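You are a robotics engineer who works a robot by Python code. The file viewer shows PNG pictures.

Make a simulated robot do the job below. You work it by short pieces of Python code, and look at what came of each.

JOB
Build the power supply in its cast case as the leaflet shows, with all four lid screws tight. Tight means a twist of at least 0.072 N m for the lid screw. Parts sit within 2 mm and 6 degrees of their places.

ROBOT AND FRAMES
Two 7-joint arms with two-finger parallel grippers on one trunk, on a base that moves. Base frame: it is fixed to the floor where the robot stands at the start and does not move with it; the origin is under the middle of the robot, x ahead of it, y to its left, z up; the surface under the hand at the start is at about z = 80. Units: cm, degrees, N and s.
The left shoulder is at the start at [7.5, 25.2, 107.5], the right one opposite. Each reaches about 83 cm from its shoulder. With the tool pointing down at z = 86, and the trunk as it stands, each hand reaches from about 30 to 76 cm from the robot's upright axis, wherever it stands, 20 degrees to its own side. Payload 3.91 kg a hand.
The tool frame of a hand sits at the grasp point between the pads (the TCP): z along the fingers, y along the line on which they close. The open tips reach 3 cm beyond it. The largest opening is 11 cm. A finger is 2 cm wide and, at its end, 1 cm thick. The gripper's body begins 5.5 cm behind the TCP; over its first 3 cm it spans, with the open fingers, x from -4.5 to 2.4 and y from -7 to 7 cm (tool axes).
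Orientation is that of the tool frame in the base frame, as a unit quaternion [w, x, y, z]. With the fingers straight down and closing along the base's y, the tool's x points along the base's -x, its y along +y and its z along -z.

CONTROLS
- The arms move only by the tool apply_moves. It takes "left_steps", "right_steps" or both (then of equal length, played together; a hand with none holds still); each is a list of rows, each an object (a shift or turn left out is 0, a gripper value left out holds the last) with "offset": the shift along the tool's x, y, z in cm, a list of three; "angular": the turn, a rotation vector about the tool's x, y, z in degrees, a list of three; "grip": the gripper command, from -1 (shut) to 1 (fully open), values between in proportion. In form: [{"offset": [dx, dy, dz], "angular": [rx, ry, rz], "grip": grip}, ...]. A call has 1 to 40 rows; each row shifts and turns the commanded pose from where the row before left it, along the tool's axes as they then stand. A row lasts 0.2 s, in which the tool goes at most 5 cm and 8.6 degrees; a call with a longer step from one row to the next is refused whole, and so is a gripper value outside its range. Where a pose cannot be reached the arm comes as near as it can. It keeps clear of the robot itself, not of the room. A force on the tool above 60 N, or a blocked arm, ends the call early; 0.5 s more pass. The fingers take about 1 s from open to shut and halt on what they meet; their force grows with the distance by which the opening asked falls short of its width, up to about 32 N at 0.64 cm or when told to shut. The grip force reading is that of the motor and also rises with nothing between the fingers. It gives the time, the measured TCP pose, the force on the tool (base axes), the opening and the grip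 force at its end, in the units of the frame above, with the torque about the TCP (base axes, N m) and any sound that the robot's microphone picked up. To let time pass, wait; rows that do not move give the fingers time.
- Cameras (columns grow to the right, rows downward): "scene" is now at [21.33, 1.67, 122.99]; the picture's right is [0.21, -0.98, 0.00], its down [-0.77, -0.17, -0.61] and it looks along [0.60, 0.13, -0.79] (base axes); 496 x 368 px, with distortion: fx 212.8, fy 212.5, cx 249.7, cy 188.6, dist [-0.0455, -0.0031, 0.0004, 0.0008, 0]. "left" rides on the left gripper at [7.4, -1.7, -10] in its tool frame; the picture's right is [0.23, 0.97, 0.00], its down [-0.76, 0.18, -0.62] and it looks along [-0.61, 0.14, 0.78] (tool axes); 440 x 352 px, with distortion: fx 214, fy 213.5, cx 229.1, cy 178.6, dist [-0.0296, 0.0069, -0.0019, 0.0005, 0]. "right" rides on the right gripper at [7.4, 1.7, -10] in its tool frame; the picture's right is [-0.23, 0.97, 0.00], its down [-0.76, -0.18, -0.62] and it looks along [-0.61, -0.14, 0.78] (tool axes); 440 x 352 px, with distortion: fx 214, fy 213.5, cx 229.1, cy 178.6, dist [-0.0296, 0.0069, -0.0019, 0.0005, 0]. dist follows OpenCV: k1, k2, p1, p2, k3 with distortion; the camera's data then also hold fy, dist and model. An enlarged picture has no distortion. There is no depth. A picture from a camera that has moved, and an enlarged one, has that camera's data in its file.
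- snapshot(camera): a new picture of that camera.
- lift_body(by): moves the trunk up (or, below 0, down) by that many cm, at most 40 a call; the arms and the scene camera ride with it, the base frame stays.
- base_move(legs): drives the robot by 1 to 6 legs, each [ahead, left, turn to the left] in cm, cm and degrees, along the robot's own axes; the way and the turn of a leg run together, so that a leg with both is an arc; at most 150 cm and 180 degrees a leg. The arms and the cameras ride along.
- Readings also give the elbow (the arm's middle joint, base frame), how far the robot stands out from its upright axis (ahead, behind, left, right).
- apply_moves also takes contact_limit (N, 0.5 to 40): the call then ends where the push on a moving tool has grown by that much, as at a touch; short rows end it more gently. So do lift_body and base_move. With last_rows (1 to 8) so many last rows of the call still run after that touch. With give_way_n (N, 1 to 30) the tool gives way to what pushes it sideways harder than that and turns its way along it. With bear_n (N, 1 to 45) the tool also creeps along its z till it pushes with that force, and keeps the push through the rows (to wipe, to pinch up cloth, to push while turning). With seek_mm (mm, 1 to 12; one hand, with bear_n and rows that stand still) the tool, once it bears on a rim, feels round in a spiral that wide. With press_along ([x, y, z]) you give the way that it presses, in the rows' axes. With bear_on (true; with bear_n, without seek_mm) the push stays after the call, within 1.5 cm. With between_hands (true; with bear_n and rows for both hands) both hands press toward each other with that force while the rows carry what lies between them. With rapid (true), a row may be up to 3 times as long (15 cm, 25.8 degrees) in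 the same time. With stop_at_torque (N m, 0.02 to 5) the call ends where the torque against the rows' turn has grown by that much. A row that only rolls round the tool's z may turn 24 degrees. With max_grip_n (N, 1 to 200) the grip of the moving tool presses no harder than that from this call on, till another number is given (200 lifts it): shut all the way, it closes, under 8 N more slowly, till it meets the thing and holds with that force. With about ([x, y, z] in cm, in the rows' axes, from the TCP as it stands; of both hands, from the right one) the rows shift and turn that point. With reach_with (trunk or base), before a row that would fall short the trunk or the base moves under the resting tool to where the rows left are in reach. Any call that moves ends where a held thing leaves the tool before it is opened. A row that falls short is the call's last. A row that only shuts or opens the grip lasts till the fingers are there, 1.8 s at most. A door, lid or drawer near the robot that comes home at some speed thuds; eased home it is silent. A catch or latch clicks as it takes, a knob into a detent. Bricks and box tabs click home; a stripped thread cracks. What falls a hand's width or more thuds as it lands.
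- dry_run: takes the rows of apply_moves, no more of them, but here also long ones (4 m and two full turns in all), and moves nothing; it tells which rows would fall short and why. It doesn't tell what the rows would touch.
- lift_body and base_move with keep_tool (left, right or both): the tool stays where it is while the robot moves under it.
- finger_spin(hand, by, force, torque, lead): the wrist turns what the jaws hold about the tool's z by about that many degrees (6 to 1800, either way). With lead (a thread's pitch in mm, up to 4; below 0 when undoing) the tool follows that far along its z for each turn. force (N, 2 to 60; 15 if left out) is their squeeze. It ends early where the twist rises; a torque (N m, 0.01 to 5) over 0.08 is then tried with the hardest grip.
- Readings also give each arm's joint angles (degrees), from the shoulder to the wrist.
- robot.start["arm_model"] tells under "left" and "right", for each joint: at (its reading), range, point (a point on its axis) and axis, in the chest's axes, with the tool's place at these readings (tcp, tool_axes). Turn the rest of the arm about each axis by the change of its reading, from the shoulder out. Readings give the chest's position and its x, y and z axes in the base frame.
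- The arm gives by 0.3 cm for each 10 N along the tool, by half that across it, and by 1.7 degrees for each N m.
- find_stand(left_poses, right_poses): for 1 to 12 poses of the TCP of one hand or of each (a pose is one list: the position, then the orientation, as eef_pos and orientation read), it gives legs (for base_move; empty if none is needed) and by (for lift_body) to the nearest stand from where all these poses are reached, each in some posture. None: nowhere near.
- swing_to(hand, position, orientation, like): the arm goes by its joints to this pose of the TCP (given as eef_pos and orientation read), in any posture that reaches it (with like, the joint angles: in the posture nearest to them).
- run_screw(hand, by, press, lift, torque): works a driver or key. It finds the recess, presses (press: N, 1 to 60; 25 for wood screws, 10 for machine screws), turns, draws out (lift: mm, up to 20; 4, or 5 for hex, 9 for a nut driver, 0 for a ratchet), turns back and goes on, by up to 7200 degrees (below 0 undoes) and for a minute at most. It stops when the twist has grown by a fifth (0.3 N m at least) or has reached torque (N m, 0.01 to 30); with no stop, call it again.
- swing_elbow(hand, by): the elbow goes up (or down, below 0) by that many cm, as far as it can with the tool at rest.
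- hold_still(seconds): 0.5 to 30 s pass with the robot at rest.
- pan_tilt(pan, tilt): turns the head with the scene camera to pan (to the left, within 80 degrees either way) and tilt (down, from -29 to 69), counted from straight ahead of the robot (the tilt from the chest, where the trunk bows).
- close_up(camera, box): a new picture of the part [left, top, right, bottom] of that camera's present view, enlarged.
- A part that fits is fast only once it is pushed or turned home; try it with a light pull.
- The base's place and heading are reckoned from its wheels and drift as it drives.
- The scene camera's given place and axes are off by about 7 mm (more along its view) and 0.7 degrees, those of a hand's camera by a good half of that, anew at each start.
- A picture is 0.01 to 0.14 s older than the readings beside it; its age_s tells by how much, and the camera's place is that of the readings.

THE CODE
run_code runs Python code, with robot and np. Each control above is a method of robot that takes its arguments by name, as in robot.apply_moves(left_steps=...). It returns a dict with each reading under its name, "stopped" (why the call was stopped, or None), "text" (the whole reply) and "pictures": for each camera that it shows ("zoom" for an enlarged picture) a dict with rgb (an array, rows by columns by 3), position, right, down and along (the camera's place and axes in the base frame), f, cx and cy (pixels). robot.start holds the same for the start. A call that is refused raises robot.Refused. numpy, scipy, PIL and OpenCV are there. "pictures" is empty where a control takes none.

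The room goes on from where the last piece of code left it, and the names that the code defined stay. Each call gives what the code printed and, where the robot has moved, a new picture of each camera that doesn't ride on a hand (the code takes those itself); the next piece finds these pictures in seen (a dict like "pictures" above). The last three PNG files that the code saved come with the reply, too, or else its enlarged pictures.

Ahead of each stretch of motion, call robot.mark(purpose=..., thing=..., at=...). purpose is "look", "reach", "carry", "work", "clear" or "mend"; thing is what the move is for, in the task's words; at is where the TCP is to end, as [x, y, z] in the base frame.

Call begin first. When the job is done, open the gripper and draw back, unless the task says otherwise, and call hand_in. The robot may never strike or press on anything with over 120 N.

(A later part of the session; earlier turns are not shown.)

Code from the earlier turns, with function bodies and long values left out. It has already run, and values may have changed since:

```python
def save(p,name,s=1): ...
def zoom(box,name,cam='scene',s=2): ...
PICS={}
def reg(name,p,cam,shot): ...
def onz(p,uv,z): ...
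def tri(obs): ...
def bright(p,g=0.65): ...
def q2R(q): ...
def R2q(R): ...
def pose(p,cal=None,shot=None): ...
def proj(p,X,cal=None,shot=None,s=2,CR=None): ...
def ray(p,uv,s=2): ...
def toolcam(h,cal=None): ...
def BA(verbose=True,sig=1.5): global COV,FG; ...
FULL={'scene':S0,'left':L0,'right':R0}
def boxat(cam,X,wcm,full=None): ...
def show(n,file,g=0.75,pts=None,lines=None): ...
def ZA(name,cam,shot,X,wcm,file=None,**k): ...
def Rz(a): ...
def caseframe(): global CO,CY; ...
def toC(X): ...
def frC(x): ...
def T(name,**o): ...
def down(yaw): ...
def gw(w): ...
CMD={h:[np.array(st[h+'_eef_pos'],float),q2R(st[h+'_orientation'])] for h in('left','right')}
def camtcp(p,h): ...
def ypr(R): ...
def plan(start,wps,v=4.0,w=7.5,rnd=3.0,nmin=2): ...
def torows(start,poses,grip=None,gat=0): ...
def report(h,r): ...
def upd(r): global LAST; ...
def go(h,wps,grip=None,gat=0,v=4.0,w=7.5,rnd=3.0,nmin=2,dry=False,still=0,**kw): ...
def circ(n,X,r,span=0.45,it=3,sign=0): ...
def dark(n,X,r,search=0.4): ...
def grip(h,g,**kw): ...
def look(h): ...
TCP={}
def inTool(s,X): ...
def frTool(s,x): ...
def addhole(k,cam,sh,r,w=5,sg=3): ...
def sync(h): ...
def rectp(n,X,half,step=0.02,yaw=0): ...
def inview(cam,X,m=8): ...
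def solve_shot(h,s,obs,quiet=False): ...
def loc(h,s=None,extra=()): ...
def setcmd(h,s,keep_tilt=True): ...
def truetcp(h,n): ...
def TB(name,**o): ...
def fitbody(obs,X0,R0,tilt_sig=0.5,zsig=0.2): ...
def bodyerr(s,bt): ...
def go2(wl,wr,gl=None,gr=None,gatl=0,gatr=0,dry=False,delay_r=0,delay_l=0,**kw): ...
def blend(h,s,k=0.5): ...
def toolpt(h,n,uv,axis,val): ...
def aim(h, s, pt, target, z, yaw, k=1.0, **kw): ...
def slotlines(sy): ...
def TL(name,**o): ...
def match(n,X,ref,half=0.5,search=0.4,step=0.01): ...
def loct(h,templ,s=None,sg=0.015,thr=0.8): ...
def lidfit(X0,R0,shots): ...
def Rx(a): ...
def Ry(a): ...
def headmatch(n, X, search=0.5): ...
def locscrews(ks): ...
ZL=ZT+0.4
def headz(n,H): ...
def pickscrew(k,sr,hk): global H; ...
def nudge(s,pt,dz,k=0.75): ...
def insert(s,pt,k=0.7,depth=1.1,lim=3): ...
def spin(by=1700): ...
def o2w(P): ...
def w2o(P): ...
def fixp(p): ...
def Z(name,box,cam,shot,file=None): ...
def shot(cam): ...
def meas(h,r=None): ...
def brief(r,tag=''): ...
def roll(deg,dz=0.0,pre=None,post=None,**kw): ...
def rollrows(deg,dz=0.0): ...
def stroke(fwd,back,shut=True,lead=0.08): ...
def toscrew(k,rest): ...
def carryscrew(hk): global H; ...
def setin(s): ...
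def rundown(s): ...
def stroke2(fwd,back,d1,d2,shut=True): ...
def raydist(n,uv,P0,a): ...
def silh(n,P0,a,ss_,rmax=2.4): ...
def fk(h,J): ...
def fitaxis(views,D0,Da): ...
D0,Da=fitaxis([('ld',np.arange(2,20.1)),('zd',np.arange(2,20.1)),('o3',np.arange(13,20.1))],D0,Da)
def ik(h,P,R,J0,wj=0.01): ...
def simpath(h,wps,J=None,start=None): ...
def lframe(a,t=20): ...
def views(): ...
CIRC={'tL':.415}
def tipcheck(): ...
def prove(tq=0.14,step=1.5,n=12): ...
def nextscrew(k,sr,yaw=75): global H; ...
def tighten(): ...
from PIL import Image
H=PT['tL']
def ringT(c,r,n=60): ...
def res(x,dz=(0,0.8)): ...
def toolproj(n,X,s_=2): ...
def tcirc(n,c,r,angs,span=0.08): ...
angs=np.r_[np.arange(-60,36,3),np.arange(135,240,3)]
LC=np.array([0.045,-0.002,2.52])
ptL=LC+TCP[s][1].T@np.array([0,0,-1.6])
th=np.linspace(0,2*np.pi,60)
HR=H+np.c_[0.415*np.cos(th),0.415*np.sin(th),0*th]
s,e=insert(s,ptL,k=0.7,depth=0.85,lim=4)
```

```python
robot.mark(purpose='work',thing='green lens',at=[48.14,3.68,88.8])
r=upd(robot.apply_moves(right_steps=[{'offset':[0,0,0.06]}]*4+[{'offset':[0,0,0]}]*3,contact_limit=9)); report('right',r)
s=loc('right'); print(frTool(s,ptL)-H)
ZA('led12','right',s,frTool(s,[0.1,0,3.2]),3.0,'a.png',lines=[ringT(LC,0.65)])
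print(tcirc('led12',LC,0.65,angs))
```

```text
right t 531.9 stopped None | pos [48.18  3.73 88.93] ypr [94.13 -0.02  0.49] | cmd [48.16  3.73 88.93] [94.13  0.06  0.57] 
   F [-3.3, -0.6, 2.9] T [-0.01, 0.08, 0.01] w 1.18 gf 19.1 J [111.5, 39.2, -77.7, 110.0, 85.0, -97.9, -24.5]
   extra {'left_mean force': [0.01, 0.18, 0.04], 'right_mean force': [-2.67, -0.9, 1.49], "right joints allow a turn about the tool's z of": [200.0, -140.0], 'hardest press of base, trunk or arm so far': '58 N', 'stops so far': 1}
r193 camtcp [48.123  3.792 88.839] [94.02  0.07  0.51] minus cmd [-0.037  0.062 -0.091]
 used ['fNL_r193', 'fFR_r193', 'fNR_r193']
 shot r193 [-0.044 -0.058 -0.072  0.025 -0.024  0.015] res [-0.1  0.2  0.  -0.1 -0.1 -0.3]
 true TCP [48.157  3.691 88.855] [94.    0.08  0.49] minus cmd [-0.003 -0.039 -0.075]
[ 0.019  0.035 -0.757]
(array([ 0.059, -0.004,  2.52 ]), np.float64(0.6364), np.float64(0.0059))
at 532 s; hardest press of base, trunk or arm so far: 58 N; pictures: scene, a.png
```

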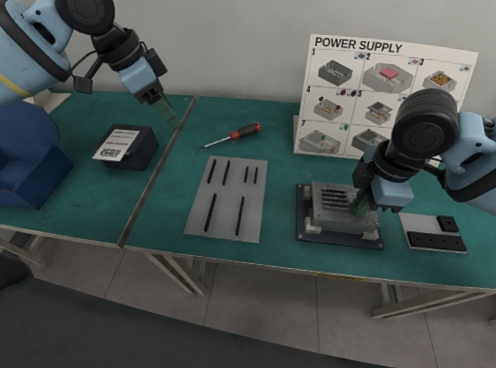

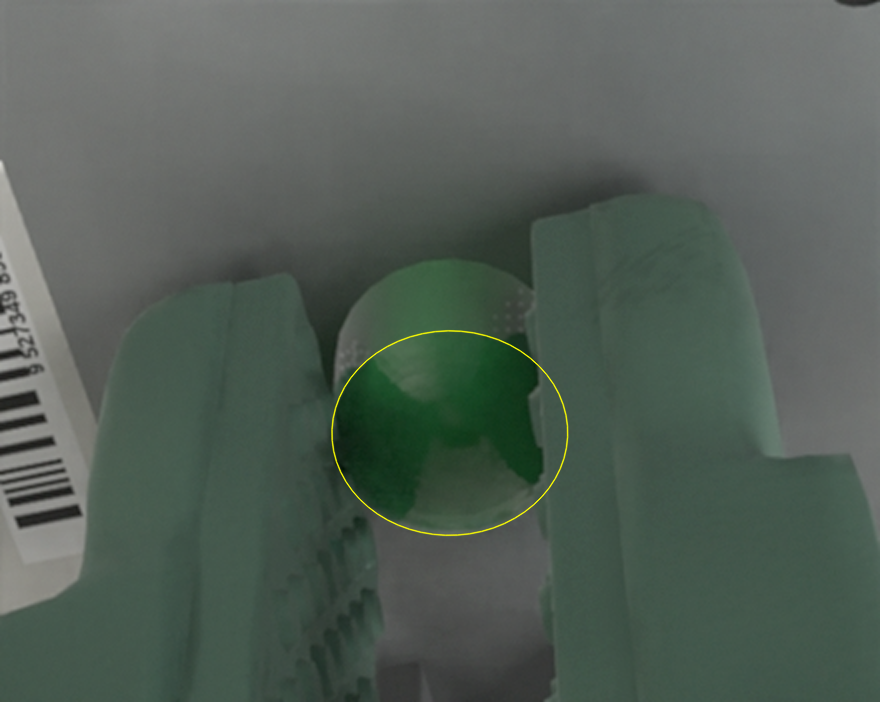

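```python
r=upd(robot.apply_moves(right_steps=[{'offset':[0,0.02,0.08]}]*2+[{'offset':[0,0,0]}]*3,contact_limit=9)); report('right',r)
s=loc('right'); print(frTool(s,ptL)-H)
r=upd(robot.apply_moves(right_steps=[{'offset':[0,-0.01,-0.13]}]*4+[{'offset':[0,0,0]}]*4)); report('right',r)
s=loc('right'); print(frTool(s,ptL)-H)
ZA('led13','right',s,frTool(s,[0.1,0,3.2]),3.0,'a.png',lines=[ringT(LC,0.65)])
```

```text
right t 533.1 stopped None | pos [48.17  3.73 88.93] ypr [94.13  0.22  0.58] | cmd [48.16  3.73 88.93] [94.13  0.06  0.57] 
   F [-1.7, -0.1, 3.2] T [0.01, 0.05, 0.01] w 1.18 gf 19.2 J [111.5, 39.3, -77.7, 110.2, 84.9, -97.8, -24.4]
   extra {'left_mean force': [0.03, 0.04, 0.19], 'right_mean force': [-1.23, -0.45, 4.01], "right joints allow a turn about the tool's z of": [200.0, -140.0], 'hardest press of base, trunk or arm so far': '58 N', 'stops so far': 1}
r194 camtcp [48.11   3.79  88.839] [94.01  0.27  0.56] minus cmd [-0.05   0.06  -0.091]
 used ['fNL_r194', 'fFR_r194', 'fNR_r194']
 shot r194 [-0.044 -0.058 -0.072  0.025 -0.024  0.014] res [-0.1  0.2  0.  -0.1 -0.1 -0.3]
 true TCP [48.144  3.689 88.856] [93.98  0.28  0.53] minus cmd [-0.016 -0.041 -0.074]
[ 0.02   0.036 -0.757]
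right t 534.8 stopped None | pos [48.2   3.73 88.96] ypr [94.05 -0.1   0.56] | cmd [48.16  3.73 88.93] [94.13  0.06  0.57] 
   F [-2.7, 0.1, -3.6] T [0.01, 0.1, -0.02] w 1.18 gf 18.7 J [111.5, 39.2, -77.6, 110.0, 85.1, -97.9, -24.5]
   extra {'left_mean force': [0.0, -0.23, -0.07], 'right_mean force': [-2.43, -0.63, -3.05], "right joints allow a turn about the tool's z of": [200.0, -140.0], 'hardest press of base, trunk or arm so far': '58 N', 'stops so far': 1}
r195 camtcp [48.128  3.653 88.987] [94.03 -0.06  0.52] minus cmd [-0.032 -0.077  0.057]
 used ['fNL_r195', 'fFR_r195', 'fNR_r195']
 shot r195 [-0.041 -0.022  0.083  0.004 -0.025  0.003] res [-0.3 -0.   0.2  0.1 -0.1 -0.1]
 true TCP [48.179  3.68  88.908] [94.01 -0.04  0.51] minus cmd [ 0.019 -0.05  -0.022]
[ 0.033  0.027 -0.704]
at 535 s; hardest press of base, trunk or arm so far: 58 N; pictures: scene, a.png
```

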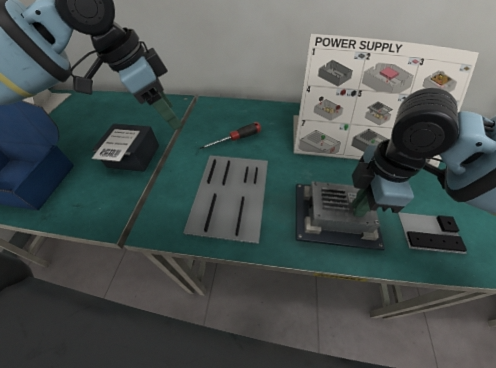

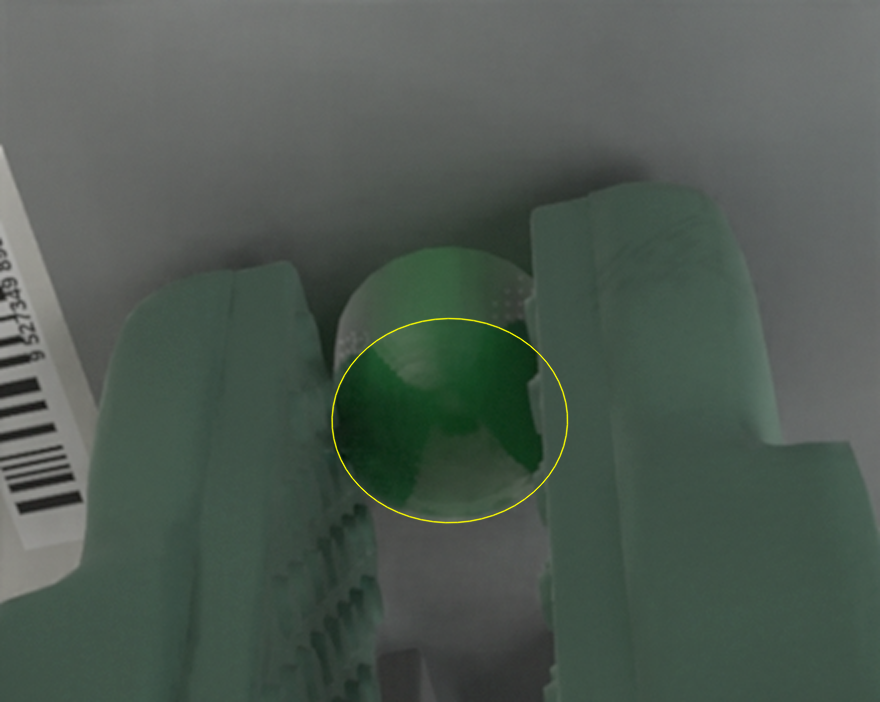

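```python
r=upd(robot.apply_moves(right_steps=[{'offset':[0,0.02,0.18]}]*2+[{'offset':[0,0,0]}]*2)); report('right',r)
s=loc('right'); print(frTool(s,ptL)-H)
robot.mark(purpose='clear',thing='green lens',at=[46,-14,101])
r=grip('right',gw(3.2),max_grip_n=200)
s=loc('right'); setcmd('right',s,keep_tilt=False)
ZA('led14','right',s,H+[0,0,0.8],4.0,'a.png',lines=[H+np.c_[0.65*np.cos(th),0.65*np.sin(th),0.8+0*th],H+np.c_[0.65*np.cos(th),0.65*np.sin(th),0*th]])
pr,Rr=CMD['right']
wr=[(pr+[0,0,7],Rr),(np.array([46,-14,101.]),down(85))]
go('right',wr,dry=True)
```

```text
right t 535.7 stopped None | pos [48.17  3.73 88.93] ypr [93.97  0.31  0.5 ] | cmd [48.16  3.73 88.93] [94.13  0.06  0.57] 
   F [-1.1, -0.8, 3.5] T [-0.04, 0.06, 0.04] w 1.18 gf 19.2 J [111.4, 39.3, -77.6, 110.2, 84.8, -97.8, -24.4]
   extra {'left_mean force': [-0.12, -0.26, -0.22], 'right_mean force': [-1.56, -0.2, 3.65], "right joints allow a turn about the tool's z of": [200.0, -140.0], 'hardest press of base, trunk or arm so far': '58 N', 'stops so far': 1}
r196 camtcp [48.092  3.691 88.745] [93.9   0.32  0.52] minus cmd [-0.068 -0.039 -0.185]
 used ['fNL_r196', 'fFR_r196', 'fNR_r196']
 shot r196 [-0.04   0.056 -0.079 -0.036  0.012 -0.035] res [ 0.1  0.3 -0.1  0.2 -0.1 -0.3]
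 true TCP [48.129  3.685 88.847] [93.94  0.34  0.55] minus cmd [-0.031 -0.045 -0.083]
[ 0.01   0.034 -0.765]
right t 536.7 stopped None | pos [48.18  3.72 88.93] ypr [93.97  0.22  0.58] | cmd [48.16  3.73 88.93] [94.13  0.06  0.57] 
   F [0.1, 0.4, 0.2] T [0.0, -0.01, 0.02] w 3.18 gf 0.1 J [111.4, 39.3, -77.5, 110.2, 84.9, -97.8, -24.3]
   extra {'left_mean force': [-0.13, 0.11, -0.08], 'right_mean force': [-0.07, 0.51, -0.07], "right joints allow a turn about the tool's z of": [200.0, -140.0], 'hardest press of base, trunk or arm so far': '58 N', 'stops so far': 1}
r197 camtcp [48.1    3.682 88.754] [93.89  0.24  0.53] minus cmd [-0.06  -0.048 -0.176]
 used ['fFR_r197', 'fNR_r197']
 shot r197 [-0.042  0.045 -0.046 -0.009  0.003 -0.064] res [-0.2  0.4  0.  -0.3]
 true TCP [48.142  3.682 88.819] [93.94  0.28  0.53] minus cmd [-0.018 -0.048 -0.111]
9 every row is in reach
at 537 s; hardest press of base, trunk or arm so far: 58 N; pictures: scene, a.png
```

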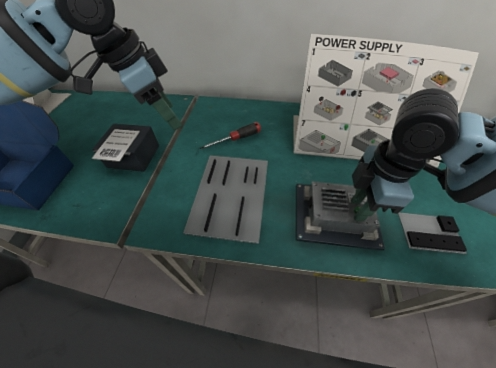

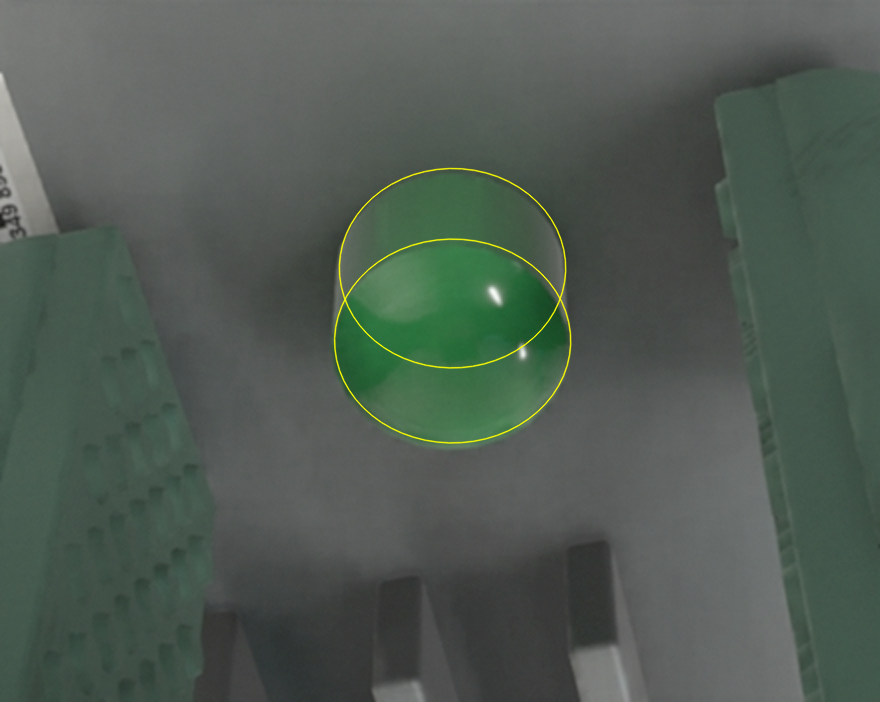

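```python
r=go('right',wr,grip=gw(7),gat=3)
ss=shot('scene')
ZA('fin1','scene',ss,[CO[0],CO[1],84],20,'a.png')
ZA('fin2','scene',ss,[72,-5,88],42,'b.png')
sr=look('right'); Image.fromarray(FULL['right']['rgb']).resize((880,704)).save('c.png')
```

```text
right t 538.9 stopped None | pos [ 46.06 -14.15 101.09] ypr [85.22  0.08  0.08] | cmd [ 46. -14. 101.] [85.  0. -0.] 
   F [-0.6, -0.5, -0.5] T [0.01, 0.0, -0.01] w 6.97 gf 0.0 J [123.6, 63.8, -72.2, 110.4, 98.4, -108.3, -37.2]
   extra {"right joints allow a turn about the tool's z of": [210.0, -130.0], 'hardest press of base, trunk or arm so far': '58 N', 'stops so far': 1}
r199 camtcp [ 45.986 -14.189 100.869] [85.24 -0.04  0.16] minus cmd [-0.014 -0.189 -0.131]
at 539 s; hardest press of base, trunk or arm so far: 58 N; pictures: scene, a.png, b.png, c.png
```

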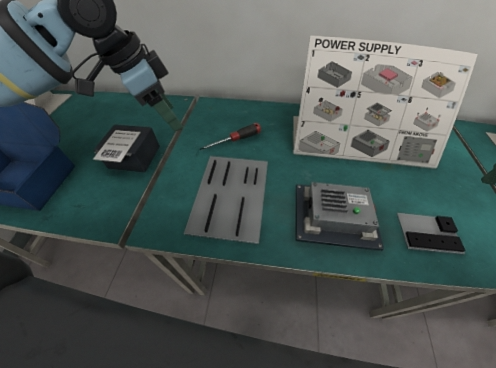

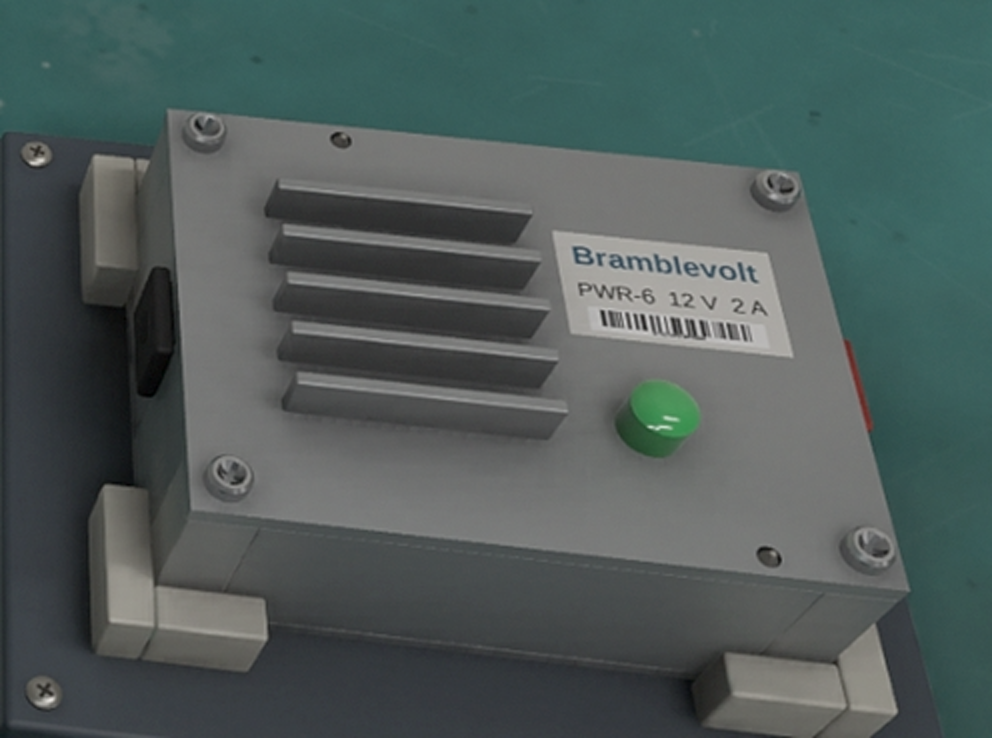

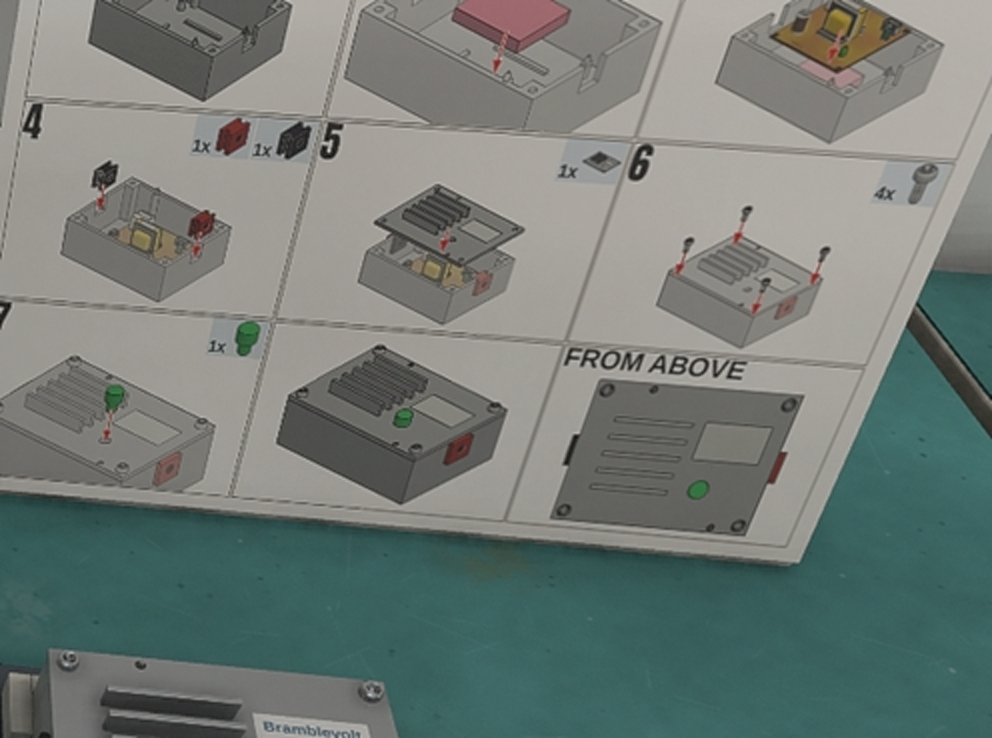

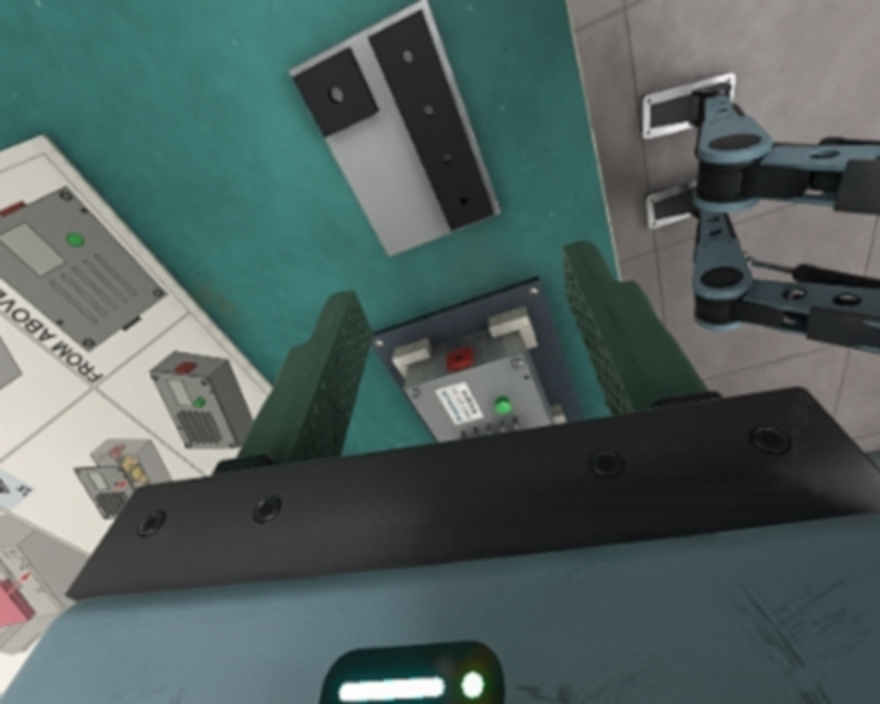

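```python
ims=[]
for i,uv in enumerate([(204,135),(775,192),(229,479),(868,551)]):
    X=onz('fin1',uv,ZL+0.2); ZA('fs%d'%i,'scene',ss,X,5); ims.append(bright(PICS['fs%d'%i],0.75))
Image.fromarray(np.vstack([np.hstack(ims[:2]),np.hstack(ims[2:])])).save('a.png')
ZA('fin3','right',sr,[CO[0],CO[1]-5,84],16,'b.png')
ZA('fin4','scene',ss,[70,40,81],30,'c.png',pts=[D0,D0+Da*9,D0+Da*18])
```

```text
at 539 s; hardest press of base, trunk or arm so far: 58 N; pictures: a.png, b.png, c.png
```

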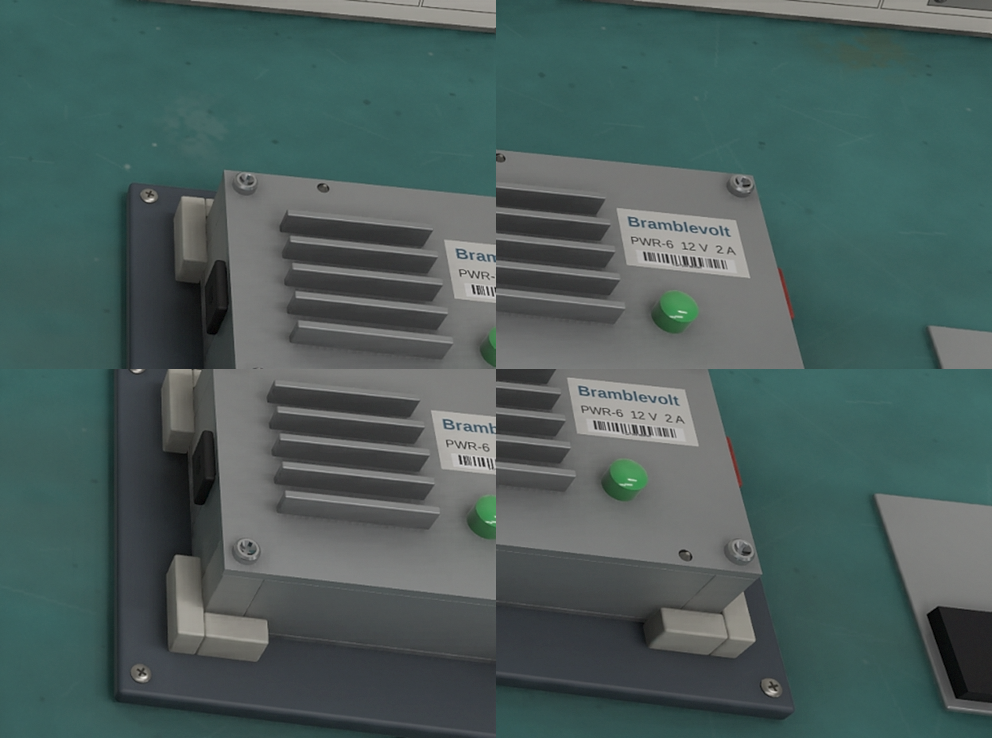

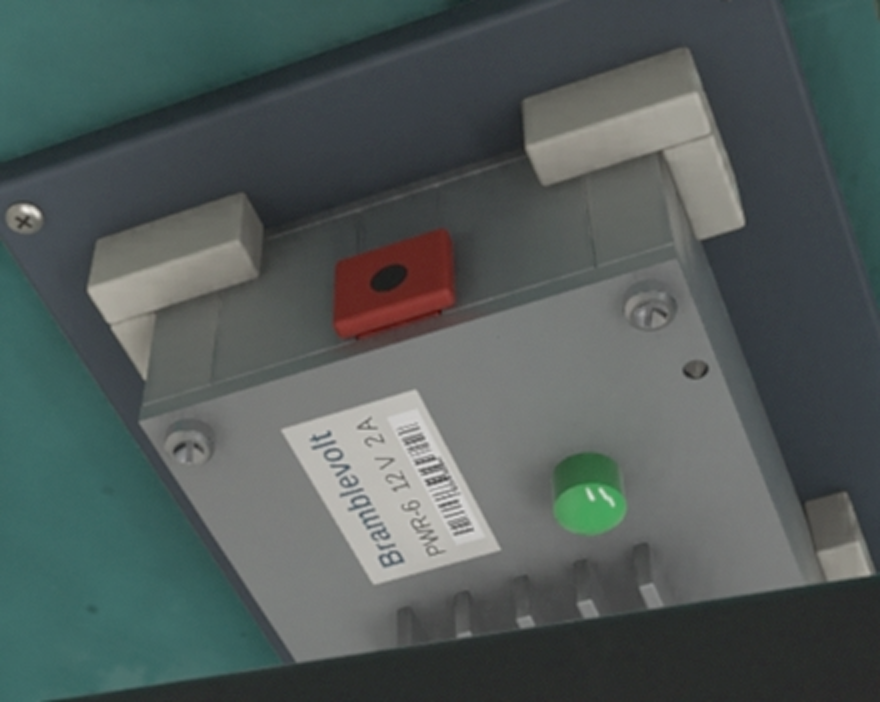

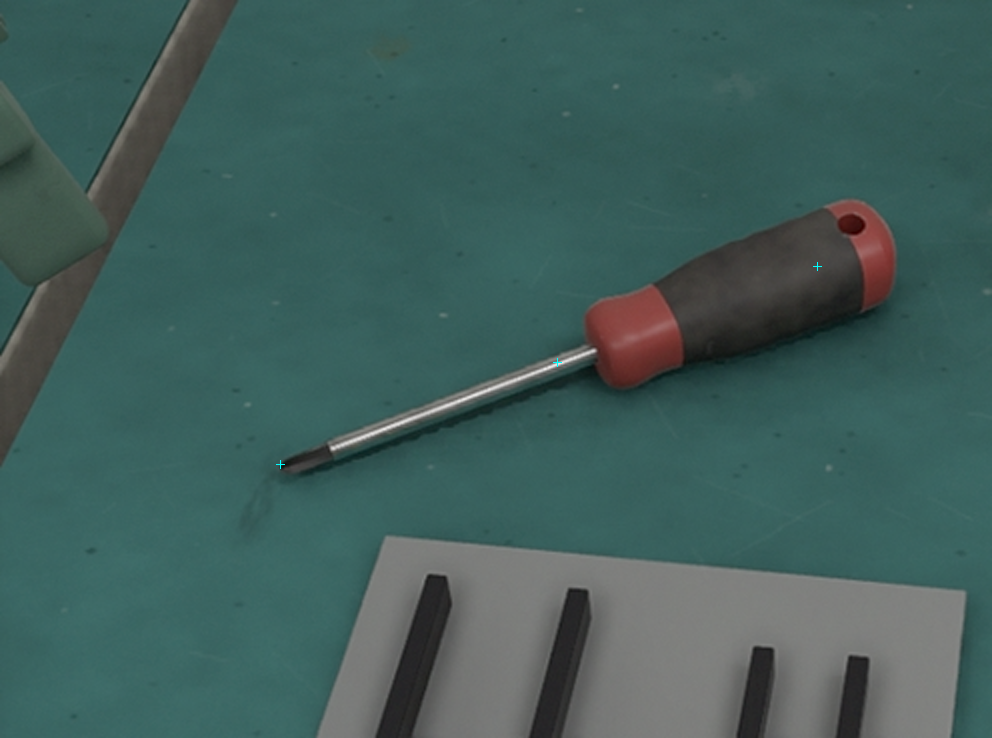

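Request:
hand_in()

```text
Handed in.
```

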